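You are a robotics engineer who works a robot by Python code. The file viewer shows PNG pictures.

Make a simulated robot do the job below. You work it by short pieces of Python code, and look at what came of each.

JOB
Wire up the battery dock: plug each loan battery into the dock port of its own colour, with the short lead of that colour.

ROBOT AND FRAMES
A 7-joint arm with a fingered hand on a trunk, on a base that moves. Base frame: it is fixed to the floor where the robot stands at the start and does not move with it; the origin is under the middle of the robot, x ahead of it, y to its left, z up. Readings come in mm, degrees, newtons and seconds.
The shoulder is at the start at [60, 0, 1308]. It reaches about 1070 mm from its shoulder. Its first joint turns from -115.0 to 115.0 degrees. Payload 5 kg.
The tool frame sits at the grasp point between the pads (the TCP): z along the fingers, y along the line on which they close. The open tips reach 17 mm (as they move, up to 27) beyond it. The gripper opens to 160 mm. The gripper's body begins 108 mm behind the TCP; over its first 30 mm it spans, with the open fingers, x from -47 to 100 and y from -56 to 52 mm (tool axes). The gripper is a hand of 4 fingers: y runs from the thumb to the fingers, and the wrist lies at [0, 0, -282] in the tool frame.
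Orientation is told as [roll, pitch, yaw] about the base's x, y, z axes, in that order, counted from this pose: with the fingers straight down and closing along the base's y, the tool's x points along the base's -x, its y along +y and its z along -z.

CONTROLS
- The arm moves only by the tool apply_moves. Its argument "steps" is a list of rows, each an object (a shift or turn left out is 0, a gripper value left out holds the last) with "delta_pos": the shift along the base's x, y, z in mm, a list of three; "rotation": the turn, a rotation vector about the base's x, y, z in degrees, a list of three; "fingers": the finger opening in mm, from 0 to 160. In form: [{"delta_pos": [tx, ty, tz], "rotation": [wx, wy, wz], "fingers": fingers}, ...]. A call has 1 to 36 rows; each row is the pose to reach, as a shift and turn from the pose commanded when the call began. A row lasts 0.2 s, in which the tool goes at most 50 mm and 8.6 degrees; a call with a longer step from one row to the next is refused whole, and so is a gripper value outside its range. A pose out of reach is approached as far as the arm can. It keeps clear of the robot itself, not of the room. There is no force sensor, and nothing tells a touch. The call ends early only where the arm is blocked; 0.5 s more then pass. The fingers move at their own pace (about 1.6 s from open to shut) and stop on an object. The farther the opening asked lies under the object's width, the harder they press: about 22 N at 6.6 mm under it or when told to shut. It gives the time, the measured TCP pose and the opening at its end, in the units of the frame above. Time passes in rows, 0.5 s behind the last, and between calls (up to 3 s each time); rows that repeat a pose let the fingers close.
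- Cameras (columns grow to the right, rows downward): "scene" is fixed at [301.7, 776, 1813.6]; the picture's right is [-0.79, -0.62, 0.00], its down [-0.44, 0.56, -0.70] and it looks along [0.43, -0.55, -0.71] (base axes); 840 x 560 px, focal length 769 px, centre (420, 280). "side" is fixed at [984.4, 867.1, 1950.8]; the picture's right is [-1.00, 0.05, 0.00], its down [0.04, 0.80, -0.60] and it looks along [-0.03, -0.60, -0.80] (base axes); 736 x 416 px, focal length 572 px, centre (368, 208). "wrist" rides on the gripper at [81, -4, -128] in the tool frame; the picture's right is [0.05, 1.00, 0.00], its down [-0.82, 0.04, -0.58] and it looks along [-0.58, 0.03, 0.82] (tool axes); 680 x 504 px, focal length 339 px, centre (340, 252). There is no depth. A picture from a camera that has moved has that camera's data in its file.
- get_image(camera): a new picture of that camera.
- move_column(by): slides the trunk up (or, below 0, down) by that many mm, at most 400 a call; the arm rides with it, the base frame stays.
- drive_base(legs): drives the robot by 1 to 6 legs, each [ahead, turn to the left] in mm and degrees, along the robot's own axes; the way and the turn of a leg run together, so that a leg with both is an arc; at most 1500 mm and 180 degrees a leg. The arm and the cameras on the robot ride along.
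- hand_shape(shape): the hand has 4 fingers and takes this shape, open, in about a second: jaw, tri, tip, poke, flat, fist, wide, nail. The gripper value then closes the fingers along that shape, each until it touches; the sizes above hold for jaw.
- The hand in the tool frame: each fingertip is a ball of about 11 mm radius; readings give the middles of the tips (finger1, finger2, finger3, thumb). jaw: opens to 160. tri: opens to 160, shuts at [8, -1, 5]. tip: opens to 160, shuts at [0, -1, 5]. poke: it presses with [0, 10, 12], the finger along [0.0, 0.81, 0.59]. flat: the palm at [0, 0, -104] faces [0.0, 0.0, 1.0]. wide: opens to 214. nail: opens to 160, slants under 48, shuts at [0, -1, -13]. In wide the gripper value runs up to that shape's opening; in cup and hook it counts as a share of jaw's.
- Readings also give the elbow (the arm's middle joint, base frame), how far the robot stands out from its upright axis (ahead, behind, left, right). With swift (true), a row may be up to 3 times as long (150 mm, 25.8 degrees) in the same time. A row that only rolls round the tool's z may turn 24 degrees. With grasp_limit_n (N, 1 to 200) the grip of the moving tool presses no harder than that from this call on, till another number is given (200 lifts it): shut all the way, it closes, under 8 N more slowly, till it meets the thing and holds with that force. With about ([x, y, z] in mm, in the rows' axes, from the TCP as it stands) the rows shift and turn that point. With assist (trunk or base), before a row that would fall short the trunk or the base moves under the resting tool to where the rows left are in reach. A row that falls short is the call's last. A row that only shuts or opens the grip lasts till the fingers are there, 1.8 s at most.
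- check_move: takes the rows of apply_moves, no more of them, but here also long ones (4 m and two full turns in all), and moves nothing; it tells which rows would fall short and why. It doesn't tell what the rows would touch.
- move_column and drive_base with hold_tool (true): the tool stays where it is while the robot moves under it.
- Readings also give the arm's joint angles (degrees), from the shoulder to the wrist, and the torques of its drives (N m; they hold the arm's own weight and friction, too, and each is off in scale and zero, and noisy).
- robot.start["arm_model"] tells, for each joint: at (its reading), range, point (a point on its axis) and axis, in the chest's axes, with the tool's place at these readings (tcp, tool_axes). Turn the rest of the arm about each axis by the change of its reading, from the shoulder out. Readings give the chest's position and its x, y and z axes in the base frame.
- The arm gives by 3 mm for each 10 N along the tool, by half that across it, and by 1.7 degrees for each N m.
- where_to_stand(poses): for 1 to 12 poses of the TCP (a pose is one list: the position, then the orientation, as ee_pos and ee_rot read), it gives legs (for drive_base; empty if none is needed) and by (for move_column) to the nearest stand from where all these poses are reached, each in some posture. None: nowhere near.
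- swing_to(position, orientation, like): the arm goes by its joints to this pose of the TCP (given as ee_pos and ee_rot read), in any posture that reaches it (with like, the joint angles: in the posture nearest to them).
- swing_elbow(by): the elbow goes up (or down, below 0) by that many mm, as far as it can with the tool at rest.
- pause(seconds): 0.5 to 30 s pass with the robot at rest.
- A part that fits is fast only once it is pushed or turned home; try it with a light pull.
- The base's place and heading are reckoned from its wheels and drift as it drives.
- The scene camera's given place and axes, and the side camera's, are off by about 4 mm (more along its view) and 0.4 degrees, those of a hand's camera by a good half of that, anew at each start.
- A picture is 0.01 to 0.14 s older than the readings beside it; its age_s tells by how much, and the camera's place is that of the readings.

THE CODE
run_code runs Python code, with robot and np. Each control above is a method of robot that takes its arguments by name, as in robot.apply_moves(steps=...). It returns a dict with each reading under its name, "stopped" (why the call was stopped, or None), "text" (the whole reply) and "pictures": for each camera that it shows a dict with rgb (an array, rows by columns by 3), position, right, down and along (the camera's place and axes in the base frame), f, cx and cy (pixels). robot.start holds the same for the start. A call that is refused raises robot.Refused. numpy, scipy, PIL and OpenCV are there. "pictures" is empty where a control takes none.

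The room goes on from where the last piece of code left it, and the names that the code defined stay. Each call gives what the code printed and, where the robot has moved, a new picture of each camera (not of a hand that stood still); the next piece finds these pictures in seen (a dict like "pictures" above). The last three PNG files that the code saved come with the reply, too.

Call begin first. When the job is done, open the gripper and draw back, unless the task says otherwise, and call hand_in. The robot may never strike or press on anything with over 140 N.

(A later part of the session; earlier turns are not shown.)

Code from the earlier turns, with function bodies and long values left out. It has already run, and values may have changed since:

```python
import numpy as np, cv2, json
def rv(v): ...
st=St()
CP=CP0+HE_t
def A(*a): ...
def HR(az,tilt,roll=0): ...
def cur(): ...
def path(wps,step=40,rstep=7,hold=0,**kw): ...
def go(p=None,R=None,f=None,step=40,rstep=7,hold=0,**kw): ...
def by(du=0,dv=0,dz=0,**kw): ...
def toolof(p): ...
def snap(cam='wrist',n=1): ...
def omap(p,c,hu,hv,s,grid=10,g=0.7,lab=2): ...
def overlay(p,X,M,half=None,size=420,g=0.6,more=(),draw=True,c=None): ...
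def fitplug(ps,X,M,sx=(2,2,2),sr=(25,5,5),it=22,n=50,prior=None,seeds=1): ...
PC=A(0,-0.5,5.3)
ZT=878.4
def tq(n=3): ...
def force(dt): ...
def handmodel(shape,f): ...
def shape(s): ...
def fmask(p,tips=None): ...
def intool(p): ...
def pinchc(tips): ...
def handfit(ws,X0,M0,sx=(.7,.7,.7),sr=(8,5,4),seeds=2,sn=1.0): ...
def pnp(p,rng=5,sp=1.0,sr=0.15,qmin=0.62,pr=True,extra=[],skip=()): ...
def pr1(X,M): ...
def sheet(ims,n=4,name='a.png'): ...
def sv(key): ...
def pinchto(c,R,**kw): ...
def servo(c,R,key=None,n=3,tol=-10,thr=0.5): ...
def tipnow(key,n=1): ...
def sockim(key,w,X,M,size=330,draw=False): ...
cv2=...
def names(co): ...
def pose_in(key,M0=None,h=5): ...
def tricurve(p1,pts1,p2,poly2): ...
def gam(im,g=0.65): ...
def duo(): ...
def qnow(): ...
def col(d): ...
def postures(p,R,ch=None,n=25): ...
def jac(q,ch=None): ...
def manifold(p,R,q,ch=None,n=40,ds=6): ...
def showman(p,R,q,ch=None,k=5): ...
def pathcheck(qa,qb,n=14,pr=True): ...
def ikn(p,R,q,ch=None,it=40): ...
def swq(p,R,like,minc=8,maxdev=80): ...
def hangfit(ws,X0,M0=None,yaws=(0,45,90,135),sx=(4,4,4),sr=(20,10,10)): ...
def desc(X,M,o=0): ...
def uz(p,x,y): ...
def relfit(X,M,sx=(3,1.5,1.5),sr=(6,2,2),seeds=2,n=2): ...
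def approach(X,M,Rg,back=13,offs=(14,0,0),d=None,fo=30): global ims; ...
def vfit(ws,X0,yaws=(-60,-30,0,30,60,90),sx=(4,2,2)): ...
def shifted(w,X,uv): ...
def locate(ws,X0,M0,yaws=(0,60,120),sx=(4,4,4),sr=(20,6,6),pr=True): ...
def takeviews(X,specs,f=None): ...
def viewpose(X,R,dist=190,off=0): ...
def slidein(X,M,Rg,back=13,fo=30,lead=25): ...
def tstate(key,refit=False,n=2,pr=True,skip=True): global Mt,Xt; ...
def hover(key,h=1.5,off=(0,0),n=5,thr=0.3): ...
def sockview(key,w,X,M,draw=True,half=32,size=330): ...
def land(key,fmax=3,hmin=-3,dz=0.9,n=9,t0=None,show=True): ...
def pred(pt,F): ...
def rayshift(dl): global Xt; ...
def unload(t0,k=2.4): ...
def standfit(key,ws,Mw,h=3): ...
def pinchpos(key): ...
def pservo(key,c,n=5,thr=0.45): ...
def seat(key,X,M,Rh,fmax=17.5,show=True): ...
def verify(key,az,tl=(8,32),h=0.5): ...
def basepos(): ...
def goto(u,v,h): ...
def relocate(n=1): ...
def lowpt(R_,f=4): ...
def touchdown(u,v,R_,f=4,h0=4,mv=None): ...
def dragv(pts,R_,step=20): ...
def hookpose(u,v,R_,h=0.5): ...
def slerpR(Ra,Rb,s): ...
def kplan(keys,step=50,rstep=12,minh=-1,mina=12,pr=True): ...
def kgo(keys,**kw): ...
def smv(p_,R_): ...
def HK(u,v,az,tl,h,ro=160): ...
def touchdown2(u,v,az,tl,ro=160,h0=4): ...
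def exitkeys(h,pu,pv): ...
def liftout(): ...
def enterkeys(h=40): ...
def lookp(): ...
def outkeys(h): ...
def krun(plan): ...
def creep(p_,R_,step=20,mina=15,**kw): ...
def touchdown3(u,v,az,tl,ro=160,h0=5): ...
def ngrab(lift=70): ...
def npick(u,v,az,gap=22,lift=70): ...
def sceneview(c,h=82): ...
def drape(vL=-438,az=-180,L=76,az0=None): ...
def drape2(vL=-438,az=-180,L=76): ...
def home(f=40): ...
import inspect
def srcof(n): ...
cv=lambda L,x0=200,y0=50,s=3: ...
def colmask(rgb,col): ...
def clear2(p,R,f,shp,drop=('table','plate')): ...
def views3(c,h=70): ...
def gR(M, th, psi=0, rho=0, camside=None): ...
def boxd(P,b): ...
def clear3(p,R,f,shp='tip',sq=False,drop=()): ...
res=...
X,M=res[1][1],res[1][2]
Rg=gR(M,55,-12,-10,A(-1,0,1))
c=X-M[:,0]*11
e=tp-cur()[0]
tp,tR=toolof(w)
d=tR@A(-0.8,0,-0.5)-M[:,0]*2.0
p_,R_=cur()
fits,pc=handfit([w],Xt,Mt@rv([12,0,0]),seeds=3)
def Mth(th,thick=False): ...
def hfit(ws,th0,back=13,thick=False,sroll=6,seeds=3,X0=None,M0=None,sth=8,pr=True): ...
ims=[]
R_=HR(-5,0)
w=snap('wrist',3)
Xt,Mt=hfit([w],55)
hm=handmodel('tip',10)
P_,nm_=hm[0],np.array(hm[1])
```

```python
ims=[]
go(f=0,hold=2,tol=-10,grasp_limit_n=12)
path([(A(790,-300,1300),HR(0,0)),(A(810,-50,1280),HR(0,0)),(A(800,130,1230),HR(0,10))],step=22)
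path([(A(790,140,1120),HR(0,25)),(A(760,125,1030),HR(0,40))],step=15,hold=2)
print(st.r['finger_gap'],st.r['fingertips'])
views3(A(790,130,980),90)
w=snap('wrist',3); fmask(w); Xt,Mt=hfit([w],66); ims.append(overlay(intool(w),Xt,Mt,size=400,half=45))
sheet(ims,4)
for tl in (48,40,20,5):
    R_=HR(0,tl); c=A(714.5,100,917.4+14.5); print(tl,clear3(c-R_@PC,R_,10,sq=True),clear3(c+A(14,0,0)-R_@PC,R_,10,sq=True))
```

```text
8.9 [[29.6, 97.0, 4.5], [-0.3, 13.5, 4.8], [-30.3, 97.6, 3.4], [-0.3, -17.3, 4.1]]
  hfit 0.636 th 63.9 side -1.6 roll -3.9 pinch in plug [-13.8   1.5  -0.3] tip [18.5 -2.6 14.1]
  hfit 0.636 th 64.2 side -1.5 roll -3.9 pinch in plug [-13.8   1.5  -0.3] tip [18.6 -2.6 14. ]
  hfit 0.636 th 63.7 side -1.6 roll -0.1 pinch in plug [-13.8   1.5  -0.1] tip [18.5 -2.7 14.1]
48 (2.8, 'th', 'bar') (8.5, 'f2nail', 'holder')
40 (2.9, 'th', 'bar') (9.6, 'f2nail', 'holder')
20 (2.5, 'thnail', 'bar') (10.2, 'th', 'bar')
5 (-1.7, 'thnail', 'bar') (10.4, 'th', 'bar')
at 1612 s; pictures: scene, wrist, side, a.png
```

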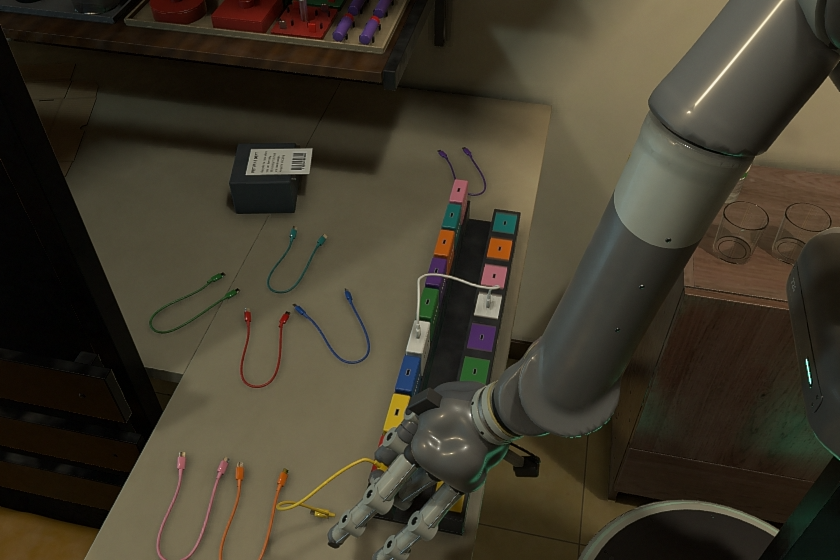

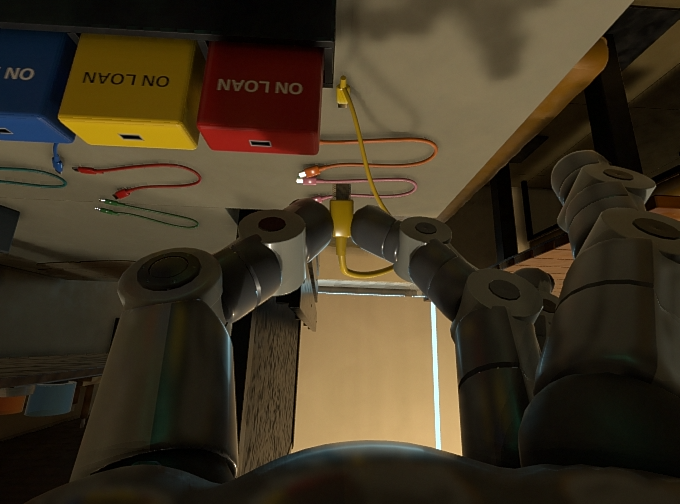

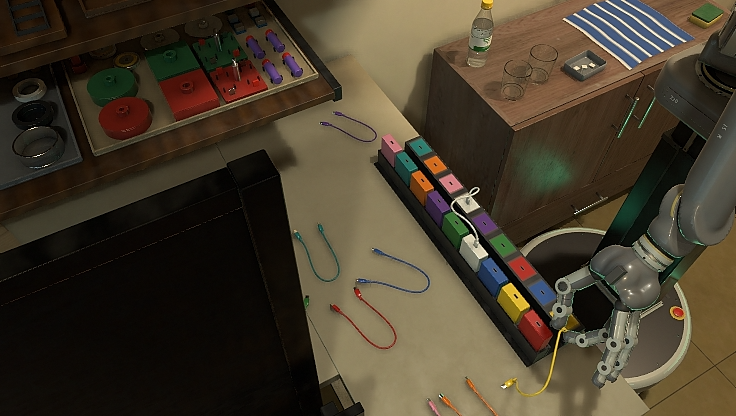

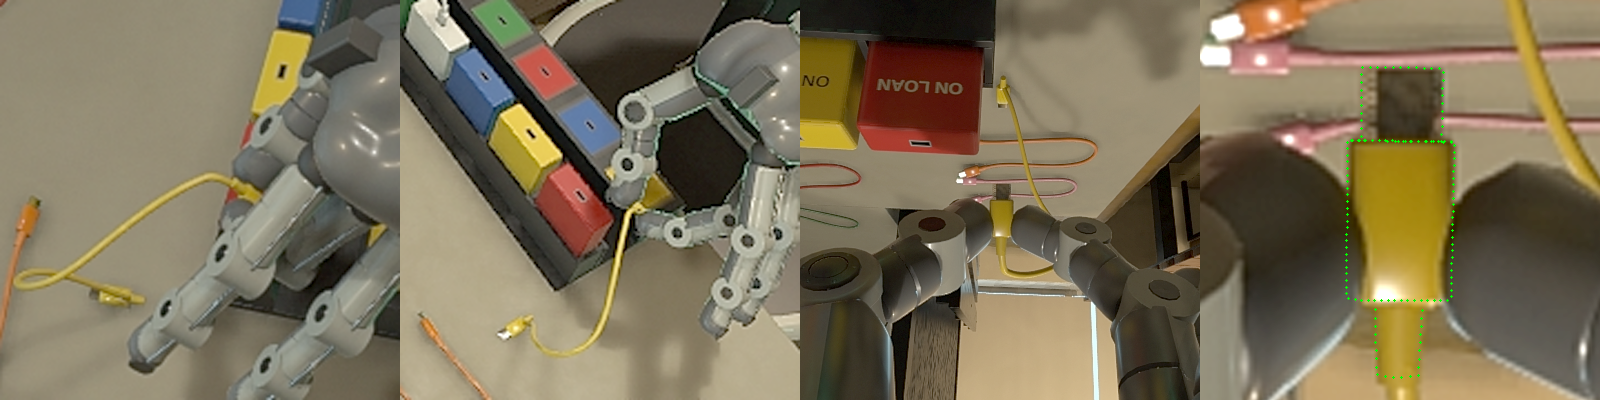

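```python
ims=[]
def hview(th0=None,show=True,n=2,**kw):
    global Xt,Mt
    w=snap('wrist',n); fmask(w)
    th0=np.degrees(np.arctan2(Mt[0,0],Mt[2,0])) if th0 is None else th0
    Xt,Mt=hfit([w],th0,seeds=2,**kw)
    if show: ims.append(overlay(intool(w),Xt,Mt,size=330,half=45,c=(341,215)))
    return w
R_=HR(0,40); zb=917.4
pinchto(A(730,105,975),R_,step=15); pinchto(A(729,100,zb+15),R_,step=12,hold=2,tol=2)
go(f=0,hold=2,tol=-10,grasp_limit_n=8)
w=pnp(snap('wrist',2)); tp,tR=toolof(w); e=tp-cur()[0]; print('tool-cmd',e)
pinchto(A(724,100,zb+14.5)-e,R_,hold=1,tol=-10); t0=tq(3); hview()
for u_ in (719,716,714):
    pinchto(A(u_,100,zb+14.5)-e,R_,step=3,hold=1,tol=-10); print(u_,np.round(force(tq(2)-t0),1),st.r['finger_gap']); hview(np.degrees(np.arctan2(Mt[0,0],Mt[2,0]))-5)
sheet(ims,4)
```

```text
pnp [-0.24  1.56 -1.54 -0.03  0.05  0.09] n 2 good 2 med 0.02
tool-cmd [-1.72  2.68 -1.55]
  hfit 0.667 th 65.2 side -1.5 roll -0.9 pinch in plug [-13.3   1.8   0.5] tip [19.1 -2.6 13.1]
  hfit 0.667 th 65.1 side -1.5 roll -1.5 pinch in plug [-13.3   1.8   0.6] tip [19.1 -2.6 13.1]
719 [ 1.1 -0.   0.1] 8.3
  hfit 0.547 th 47.2 side -3.4 roll -2.5 pinch in plug [-12.4   1.9  -0.5] tip [14.2 -3.4 18.6]
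  hfit 0.546 th 47.1 side -3.4 roll -2.5 pinch in plug [-12.5   1.9  -1. ] tip [14.  -3.4 19.1]
716 [0.4 0.4 0.5] 8.3
  hfit 0.543 th 36.6 side -2.1 roll -3.1 pinch in plug [-13.    2.1  -0.4] tip [12.  -3.3 21.3]
  hfit 0.540 th 37.2 side -2.0 roll 2.5 pinch in plug [-12.9   2.2  -0.3] tip [12.  -3.2 21.3]
714 [1.1 0.4 0.4] 8.3
  hfit 0.503 th 33.1 side -1.6 roll -0.8 pinch in plug [-13.    2.2  -0.7] tip [10.7 -3.1 22.3]
  hfit 0.501 th 35.1 side -1.1 roll -0.6 pinch in plug [-12.8   2.2  -0.1] tip [11.7 -2.9 21.5]
at 1621 s; pictures: scene, wrist, side, a.png
```

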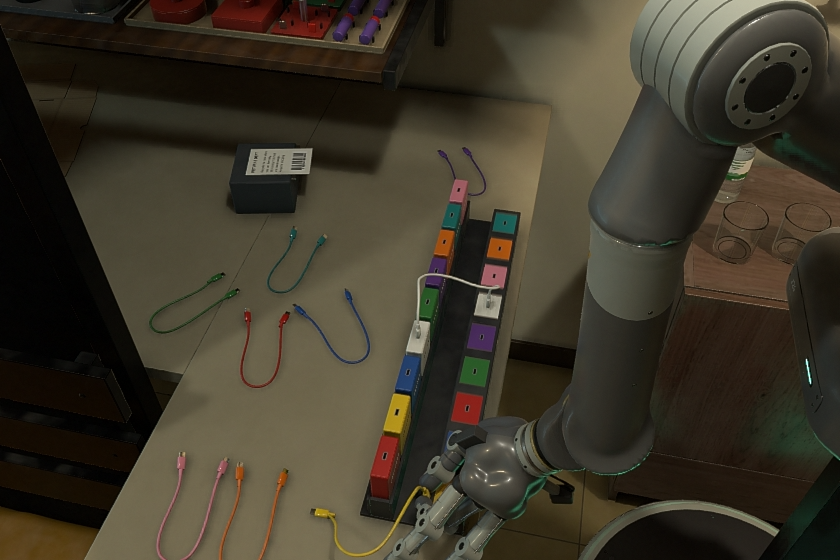

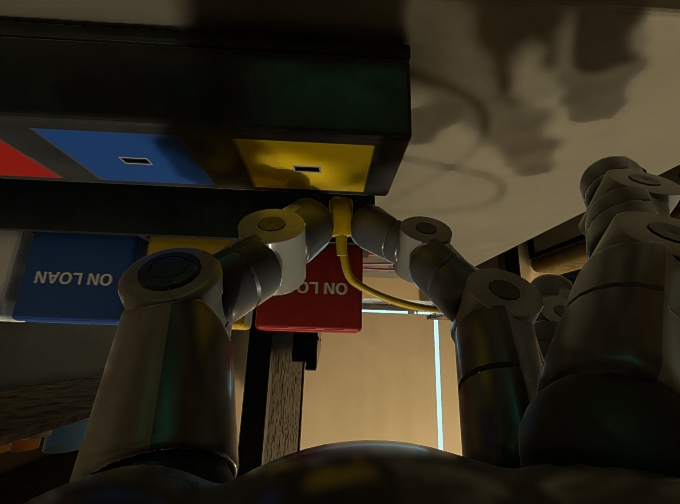

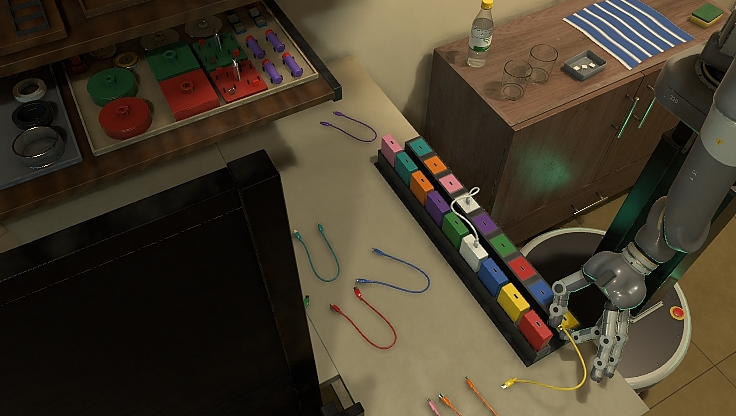

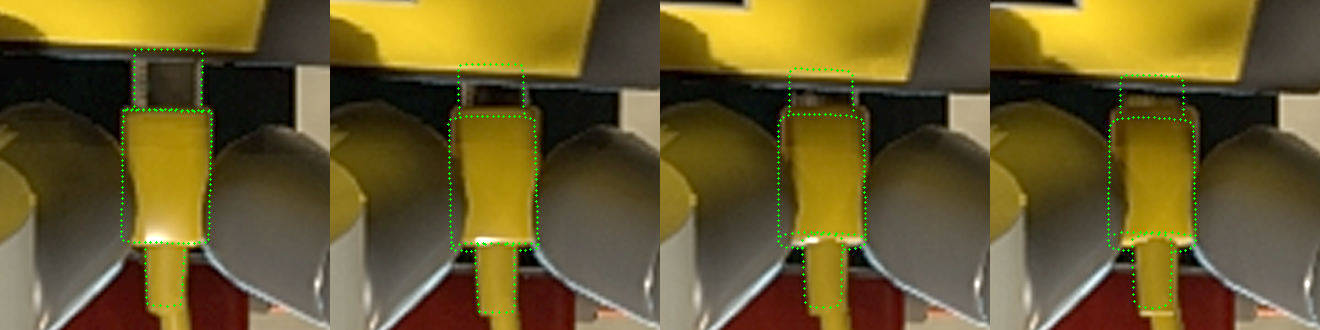

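```python
ims=[]
for tl,dz in ((30,14.7),(20,15.3),(10,16.5)):
    pinchto(A(714,100,zb+dz)-e,HR(0,tl),rstep=4,hold=1,tol=-10)
    w=pnp(snap('wrist',2),pr=False); tp,tR=toolof(w); print(tl,np.round(tp+tR@PC-A(711,100,zb),1),st.r['finger_gap'])
    ims.append(overlay(intool(w),Xt,Mt,size=330,half=45,c=(341,215),draw=False))
by(2,0,3,tol=-10); by(0,0,25,step=10,hold=1,tol=-10)
hview(20)
sheet(ims,4)
```

```text
30 [ 4.4  0.2 15.3] 8.1
20 [ 4.2  0.3 17. ] 7.8
10 [ 4.   0.6 18.1] 6.5
  hfit 0.484 th 30.7 side -6.8 roll 0.3 pinch in plug [-12.8   0.    0. ] tip [ 9.9 -4.2 21.7]
  hfit 0.483 th 30.7 side -7.0 roll 0.2 pinch in plug [-12.7  -0.    0.1] tip [ 9.9 -4.2 21.6]
at 1629 s; pictures: scene, wrist, side, a.png
```

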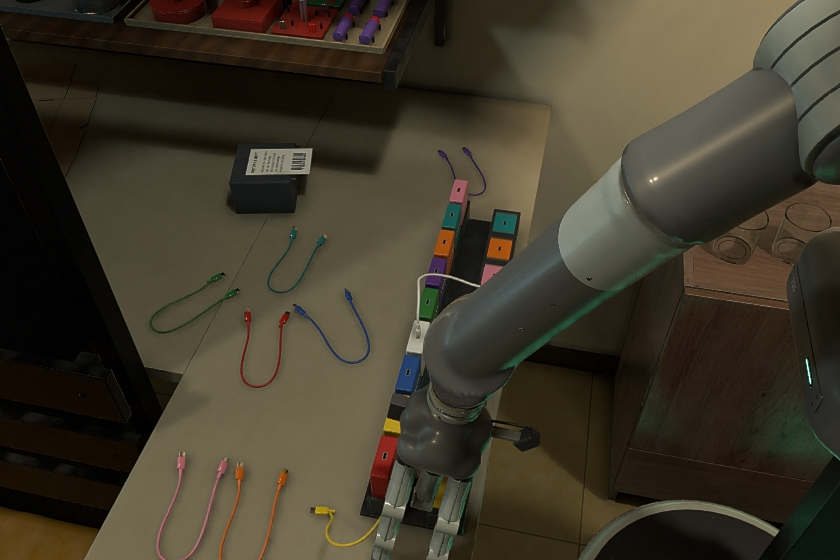

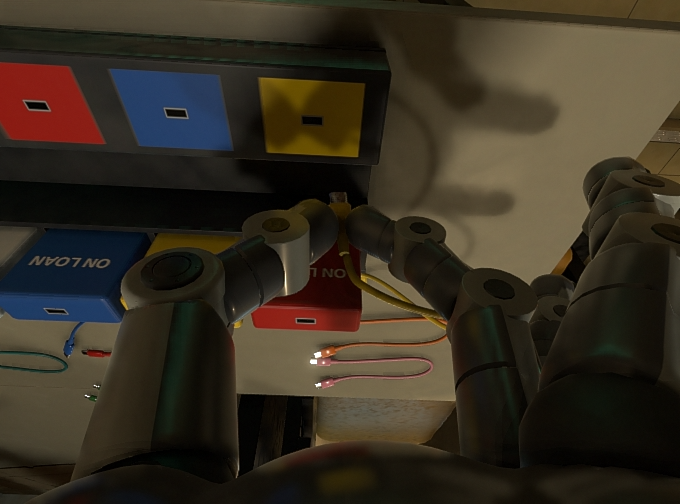

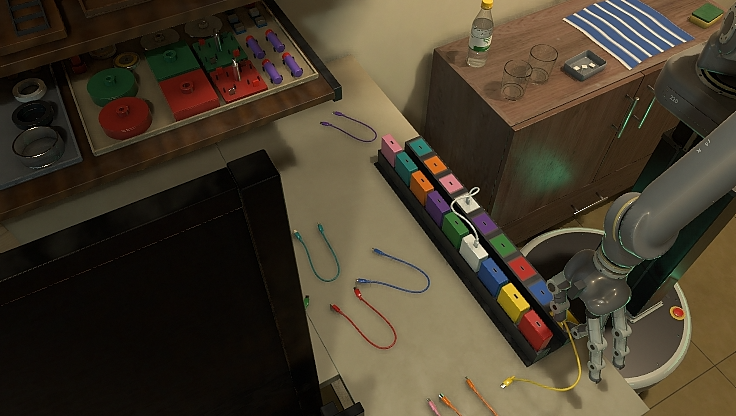

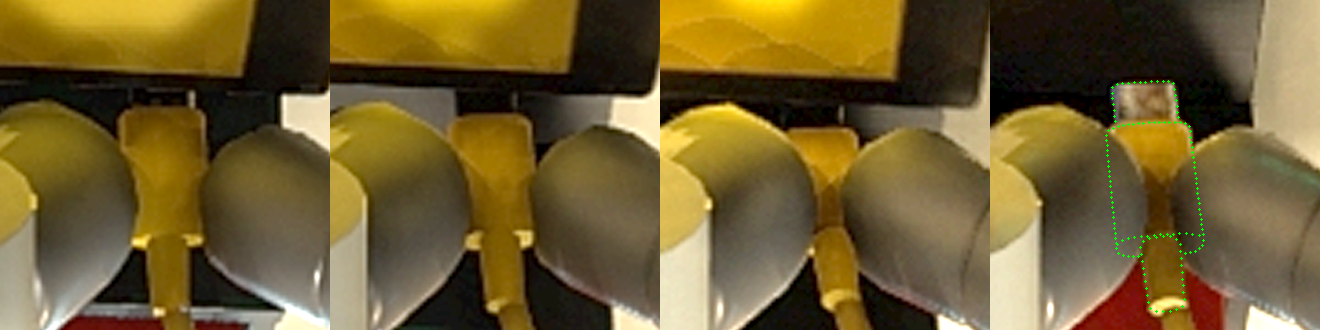

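```python
ims=[]
print(st.r['finger_gap'],st.r['fingertips'])
w=snap('wrist',3); fmask(w); print(st.r['finger_gap'])
q=intool(w)
res=[]
for dl in (0,4,8):
    tp_=Xt; dv=(tp_-CP)/np.linalg.norm(tp_-CP)
    res+=fitplug([q],Xt+dl*dv,Mt,sx=(.5,.5,.5),sr=(8,6,3),seeds=1)
pc=pinchc(w['tips'])
for s,Xa,Ma in res: print('%.3f th %.1f side %.1f roll %.1f'%(s,np.degrees(np.arctan2(Ma[0,0],Ma[2,0])),np.degrees(np.arcsin(Ma[1,0])),np.degrees(np.arcsin(Ma[1,2]))),np.round(Ma.T@(pc-Xa),1)); ims.append(overlay(q,Xa,Ma,size=400,half=45,c=(341,215)))
ims.append(overlay(q,Xa,Ma,size=400,half=45,c=(341,215),draw=False))
sheet(ims,4)
```

```text
6.3 [[30.5, 107.6, -2.0], [-0.7, 9.5, 5.3], [-29.9, 106.9, -2.0], [0.2, -15.2, 3.2]]
6.3
0.525 th 53.1 side -5.4 roll -5.7 [-13.8  -0.2  -2.2]
0.520 th 61.6 side -5.6 roll -2.0 [-13.7  -0.3  -7.7]
0.519 th 62.6 side -5.4 roll -4.0 [-13.6  -1.  -12.1]
at 1633 s; pictures: a.png
```

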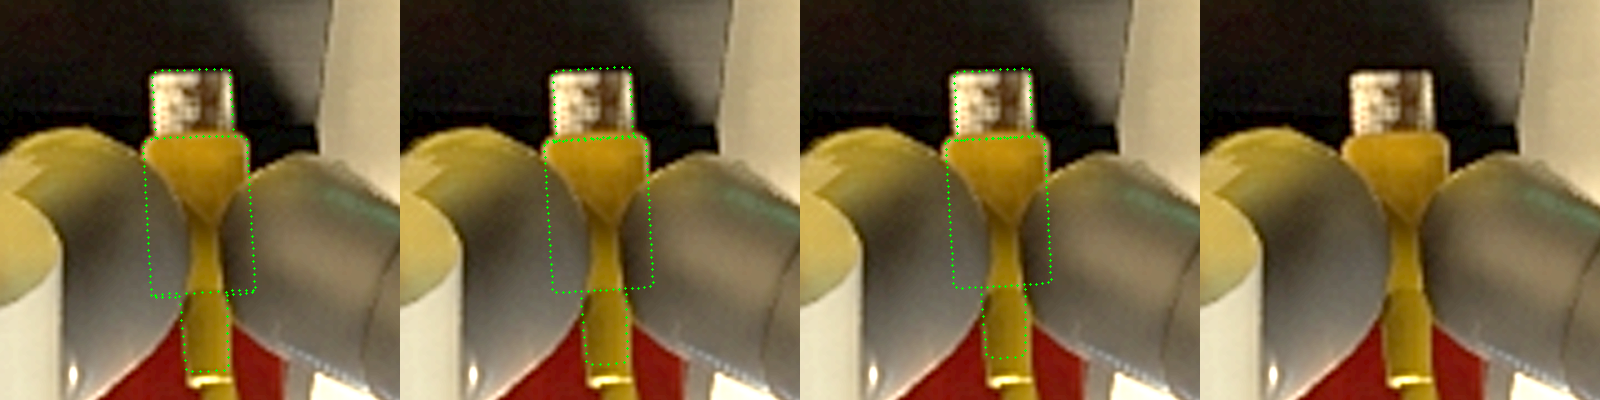

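```python
ims=[]
pinchto(A(725,150,965),HR(0,10),step=12); pinchto(A(745,185,925),HR(0,0),step=12); pinchto(A(750,190,ZT+24),HR(0,0),step=10,hold=1,tol=0)
go(f=30,hold=4,tol=-10); go(A(760,195,1010),HR(0,0),step=20); shape('nail')
go(A(850,130,990),HR(-60,0),f=50,hold=3); w1=snap('wrist',2)
sd=snap('side')
sheet([omap(w1,A(820,170,ZT+3),110,110,3,grid=20,lab=2),omap(sd,A(820,170,ZT+3),110,110,3,grid=20,lab=2)],2)
```

```text
at 1647 s; pictures: scene, wrist, side, a.png
```

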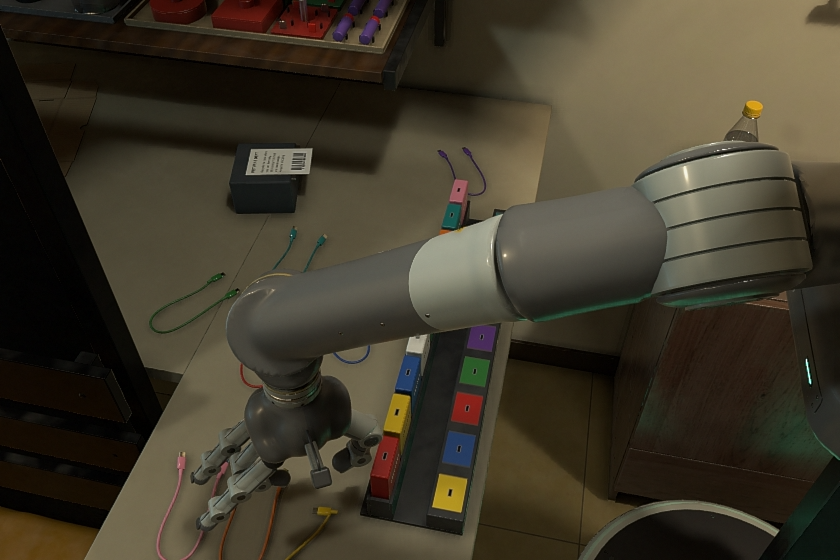

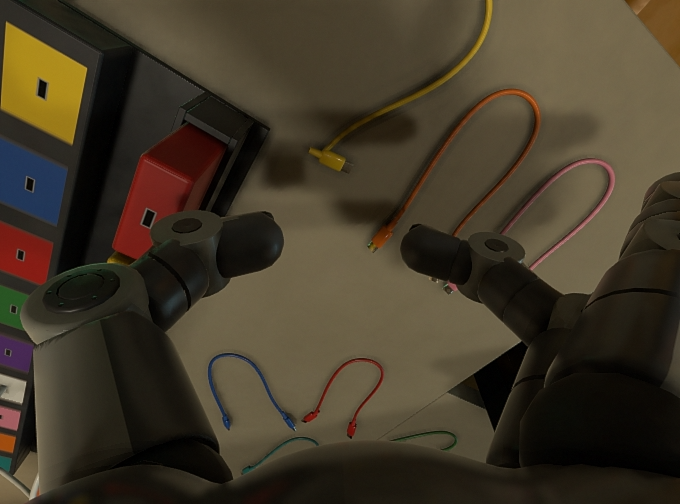

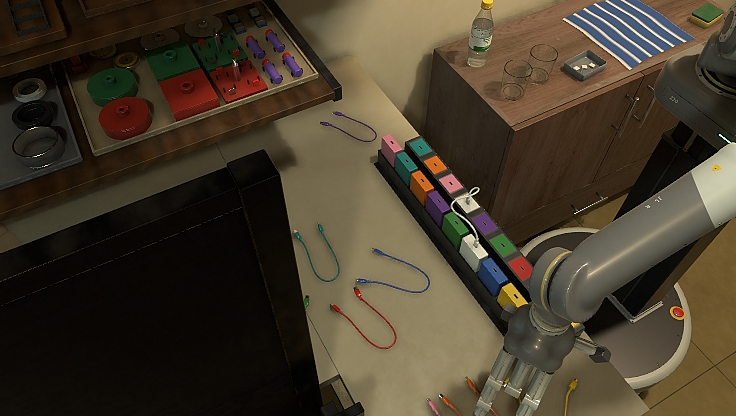

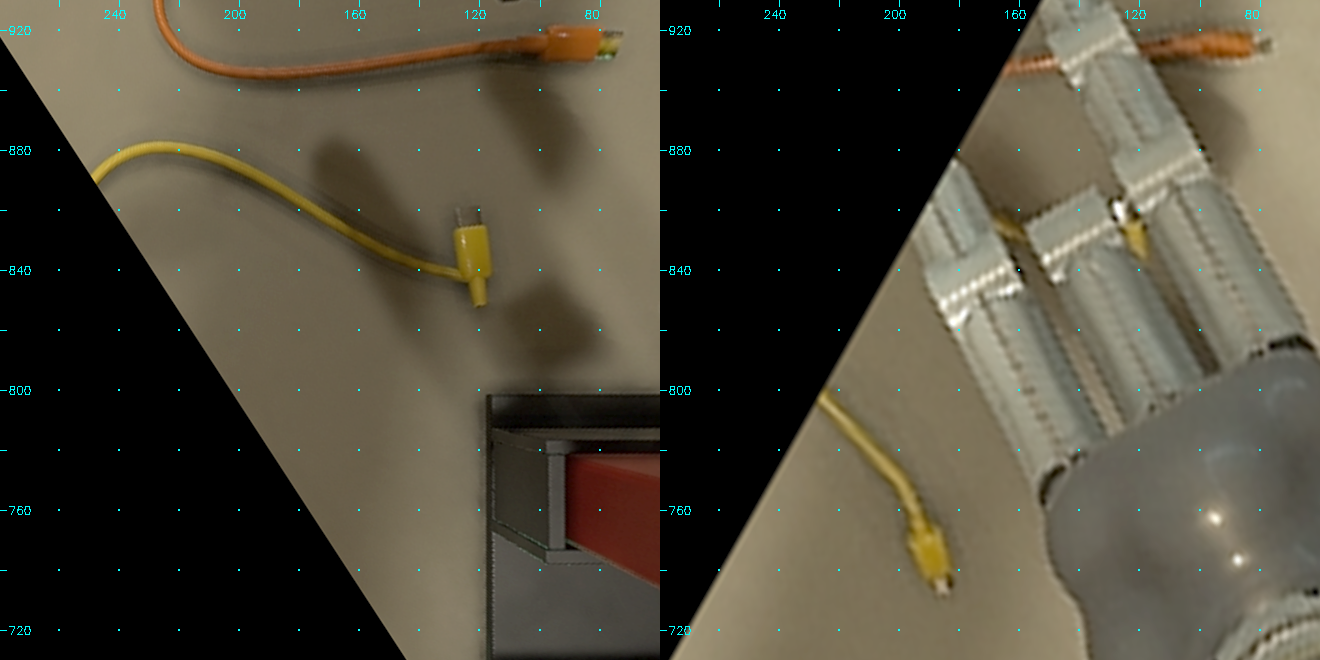

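```python
ims=[]
go(A(860,110,1000),HR(-175,0),f=22)
npick(848.3,122.5,-175,gap=21,lift=70)
go(A(830,160,1100),HR(-150,0),step=20); go(A(830,170,1220),HR(-90,0),step=20); go(A(850,100,1220),HR(0,0),step=20); go(A(830,40,1215),HR(0,0),step=15,hold=4); print(st.r['finger_gap'])
sc,sd,w=views3(A(830,40,1060),130)
ims=[cv2.resize(i,(400,400)) for i in ims]; sheet(ims,5)
```

```text
EXTRA [('out of reach, approached as far as the arm can', 'row 3 (row 3: joint 7 at its end (1 is at the shoulder); short by 1.0 mm and 4.0 degrees)')]
Traceback (most recent call last):
  File "code228", line 2, in <module>
    go(A(860,110,1000),HR(-175,0),f=22)
    ~~^^^^^^^^^^^^^^^^^^^^^^^^^^^^^^^^^
RuntimeError: short
at 1649 s; pictures: scene, wrist, side
```

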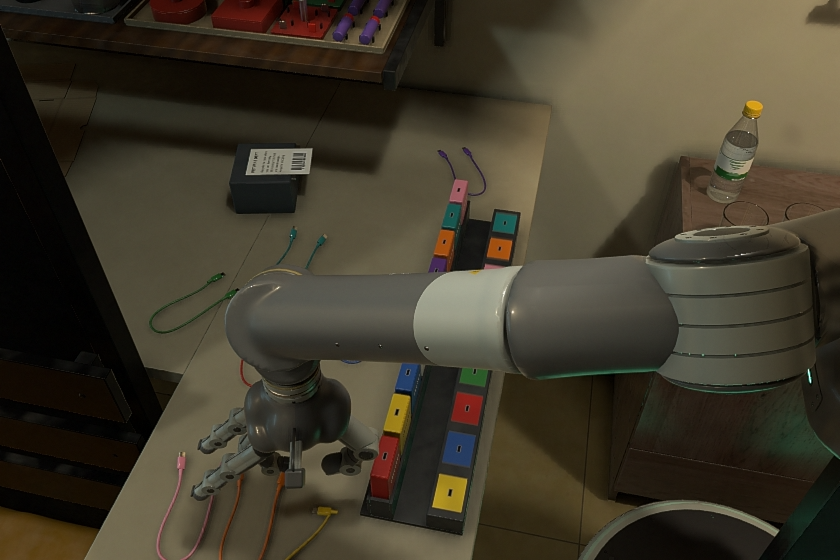

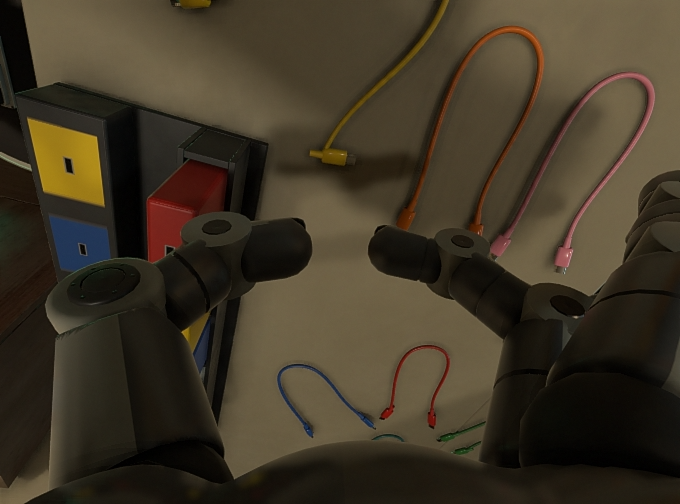

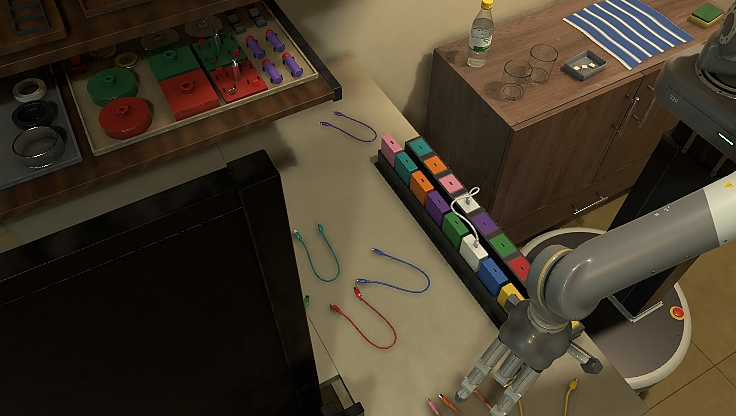

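```python
print(qnow(),cur()[0])
p_,R_=cur(); go(A(820,60,1150),R_)
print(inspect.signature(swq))
swq(A(800,40,1170),HR(-80,0),[-15,40,10,85,-10,70,-10])
print(qnow())
```

```text
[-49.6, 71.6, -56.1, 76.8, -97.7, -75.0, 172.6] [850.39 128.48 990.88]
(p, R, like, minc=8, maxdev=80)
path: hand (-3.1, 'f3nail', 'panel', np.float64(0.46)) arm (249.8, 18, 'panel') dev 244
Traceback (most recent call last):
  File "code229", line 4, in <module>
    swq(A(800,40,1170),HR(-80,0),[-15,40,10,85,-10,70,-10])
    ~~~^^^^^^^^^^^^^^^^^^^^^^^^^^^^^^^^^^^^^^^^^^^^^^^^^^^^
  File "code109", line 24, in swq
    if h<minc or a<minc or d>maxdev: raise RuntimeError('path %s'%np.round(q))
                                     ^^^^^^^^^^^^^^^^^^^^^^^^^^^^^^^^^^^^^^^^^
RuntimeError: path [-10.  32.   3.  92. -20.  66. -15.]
at 1650 s; pictures: scene, wrist, side
```

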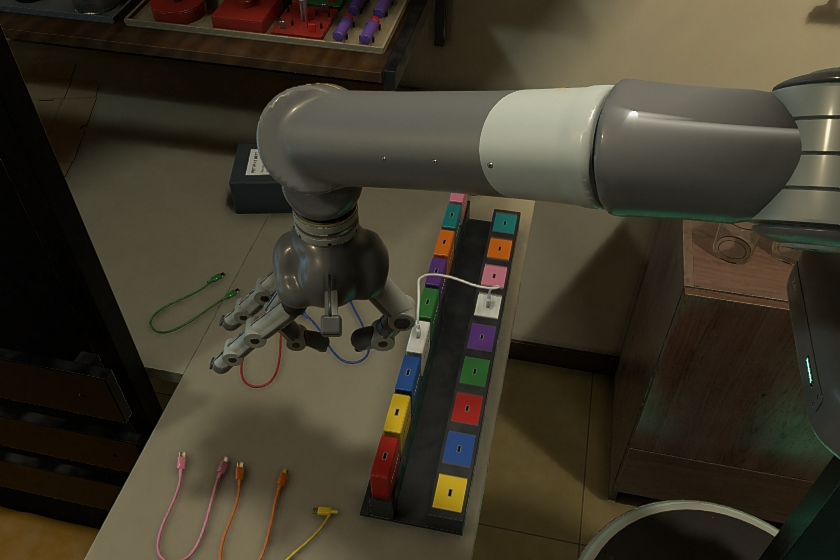

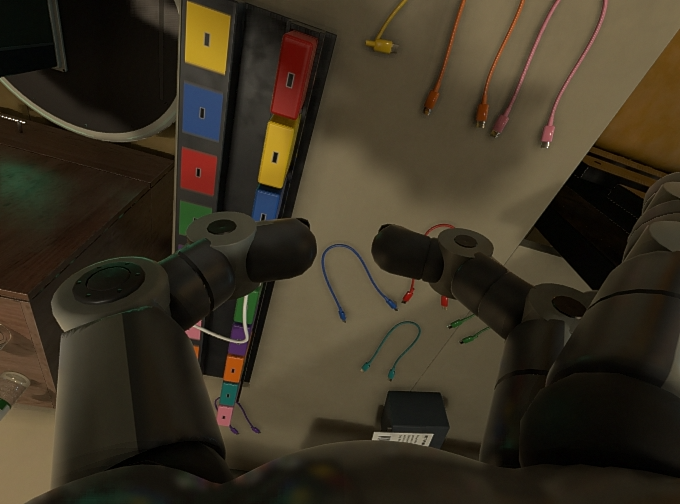

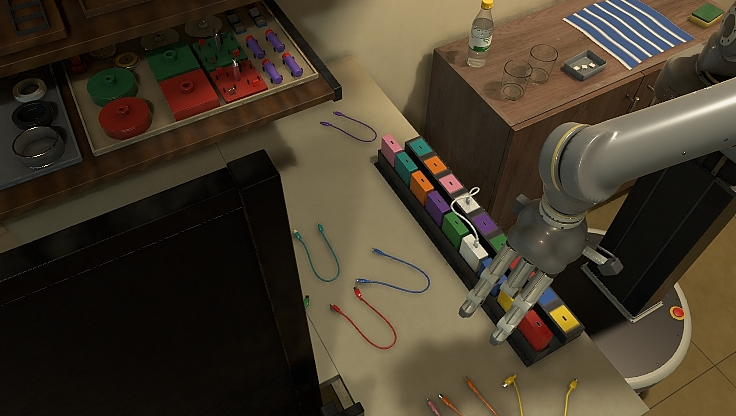

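```python
print(srcof('swq'))
go(A(740,20,1150),HR(0,20)); print(qnow())
go(A(700,0,1100),HR(0,40)); print(qnow())
```

```text
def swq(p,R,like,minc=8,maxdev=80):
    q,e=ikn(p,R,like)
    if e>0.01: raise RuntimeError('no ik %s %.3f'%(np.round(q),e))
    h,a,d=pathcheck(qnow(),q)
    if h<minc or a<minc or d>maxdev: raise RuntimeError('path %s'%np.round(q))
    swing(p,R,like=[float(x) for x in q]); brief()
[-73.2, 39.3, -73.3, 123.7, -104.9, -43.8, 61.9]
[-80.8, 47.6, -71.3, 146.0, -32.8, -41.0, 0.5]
at 1654 s; pictures: scene, wrist, side
```

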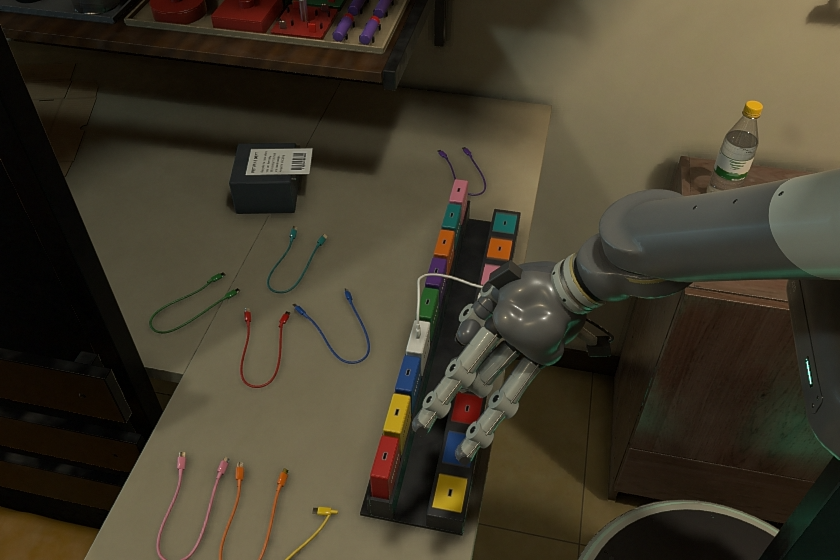

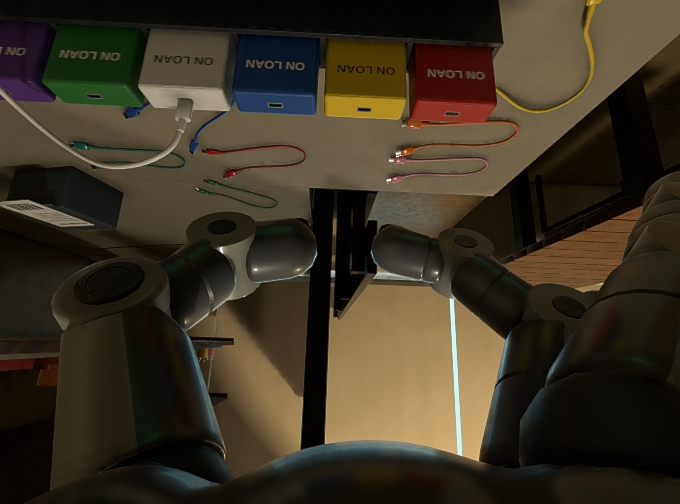

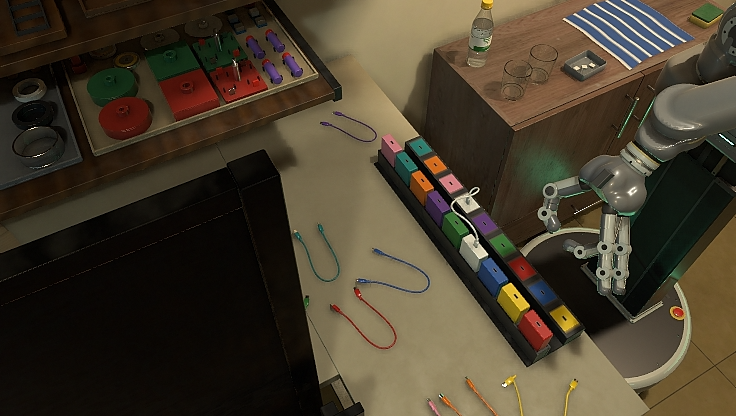

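```python
ims=[]
swq(A(730,0,1150),HR(0,22),[-10,15,0,125,0,18,-80],maxdev=130)
go(A(820,80,1100),HR(-20,0)); print(qnow())
go(A(860,110,1020),HR(-100,0),f=22); go(A(860,110,1000),HR(-175,0)); print(qnow())
npick(848.3,122.5,-175,gap=21,lift=70)
sheet(ims,2)
```

```text
path: hand (44.8, 'th', 'archW', np.float64(0.38)) arm (252.9, 18, 'archW') dev 52
t 1658.1 at [ 730.2   -0.2 1150.5] err [ 0.2 -0.2  0.5] rerr [-0.2 -0.3 -0.3] gap 22.6 q [-18  14  -8 128 -15  19 -74] elb [ 351.  -45. 1695.] 
[-19.3, 41.3, -6.4, 87.4, -11.0, 60.9, -74.8]
[-40.0, 63.3, -40.1, 76.0, 25.8, 66.2, 58.4]
down z 1.1 F [-0.3 -0.   2.2]
gap 3.1
gap 3.1
at 1677 s; pictures: scene, wrist, side, a.png
```

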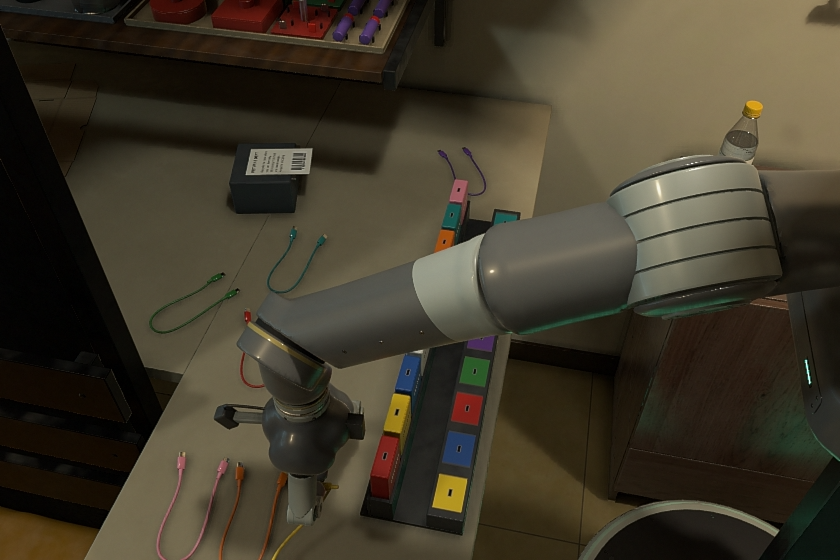

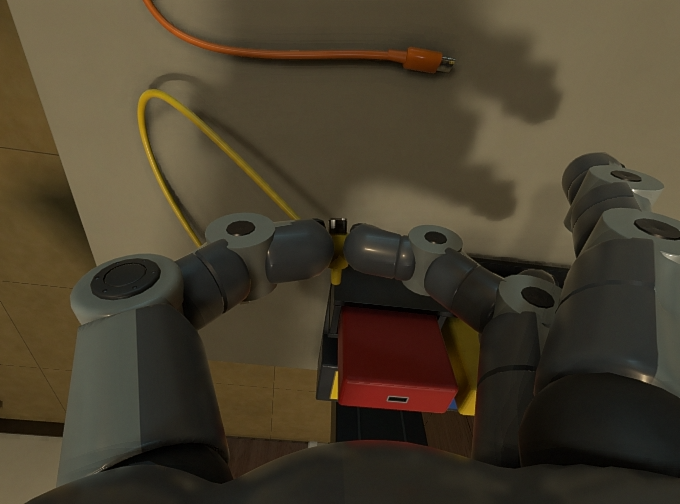

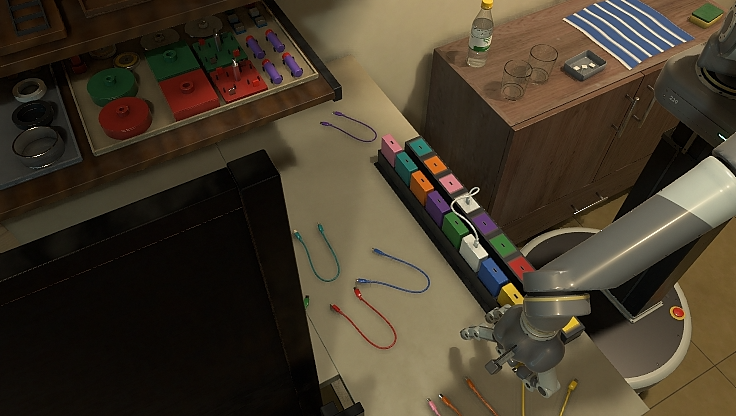

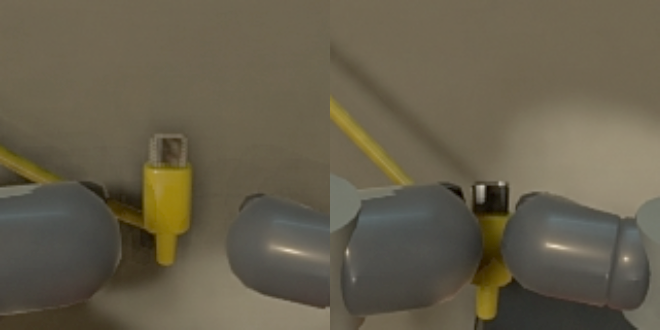

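```python
ims=[]
go(A(820,170,1080),HR(-170,0),step=20); go(A(800,190,1220),HR(-140,0),step=20); go(A(850,130,1225),HR(-60,0),step=20); go(A(840,55,1220),HR(5,0),step=15,hold=5); print(st.r['finger_gap'],qnow())
sc,sd,w=views3(A(830,40,1060),150)
sheet(ims,3)
```

```text
2.7 [-16.2, 34.9, -6.2, 79.1, -18.2, 78.3, -107.3]
at 1689 s; pictures: scene, wrist, side, a.png
```

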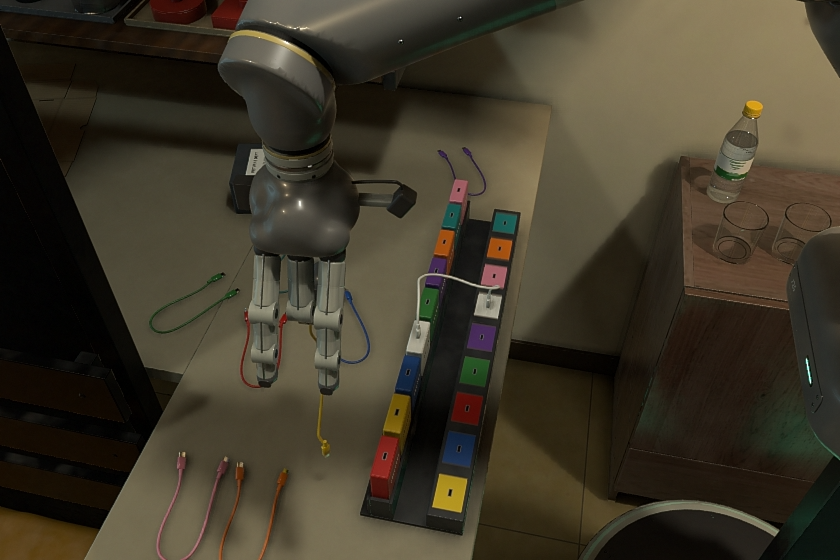

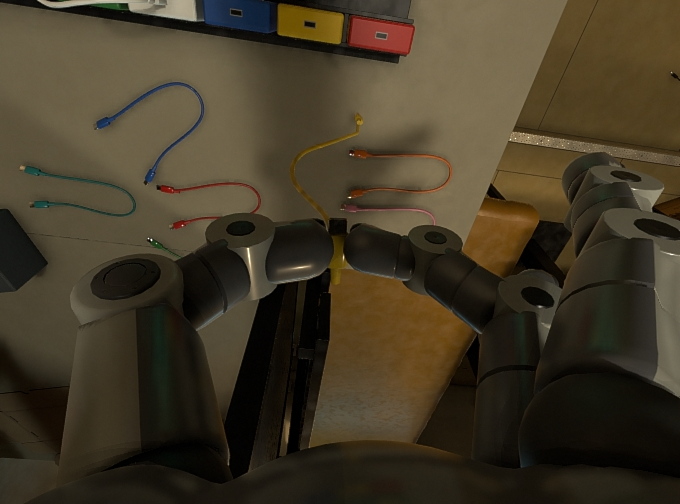

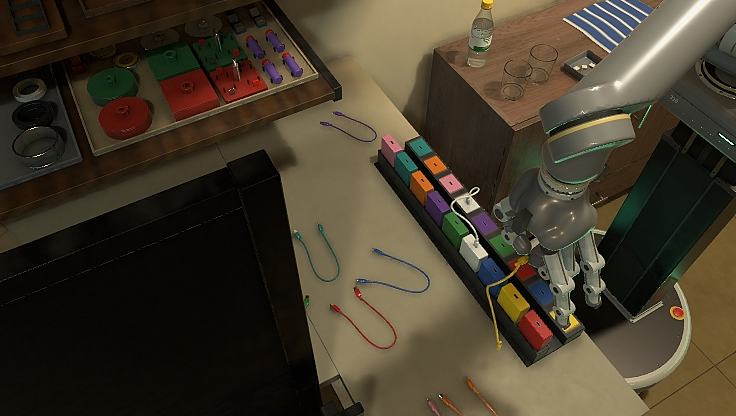

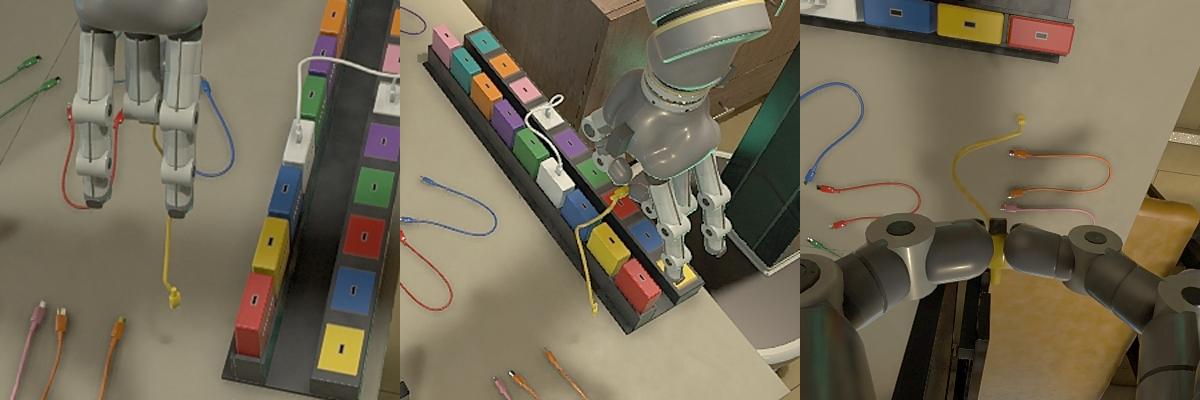

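```python
ims=[]
R_=HR(5,0)
path([(A(805,55,1195),R_)],step=12,hold=2)
path([(A(745,52,1145),R_),(A(690,50,1085),R_),(A(655,48,1010),R_)],step=12,hold=1); views3(A(740,30,960))
path([(A(637,47,950),R_),(A(626,45,915),R_)],step=10,hold=2); views3(A(720,30,940))
sheet(ims,3)
```

```text
at 1699 s; pictures: scene, wrist, side, a.png
```

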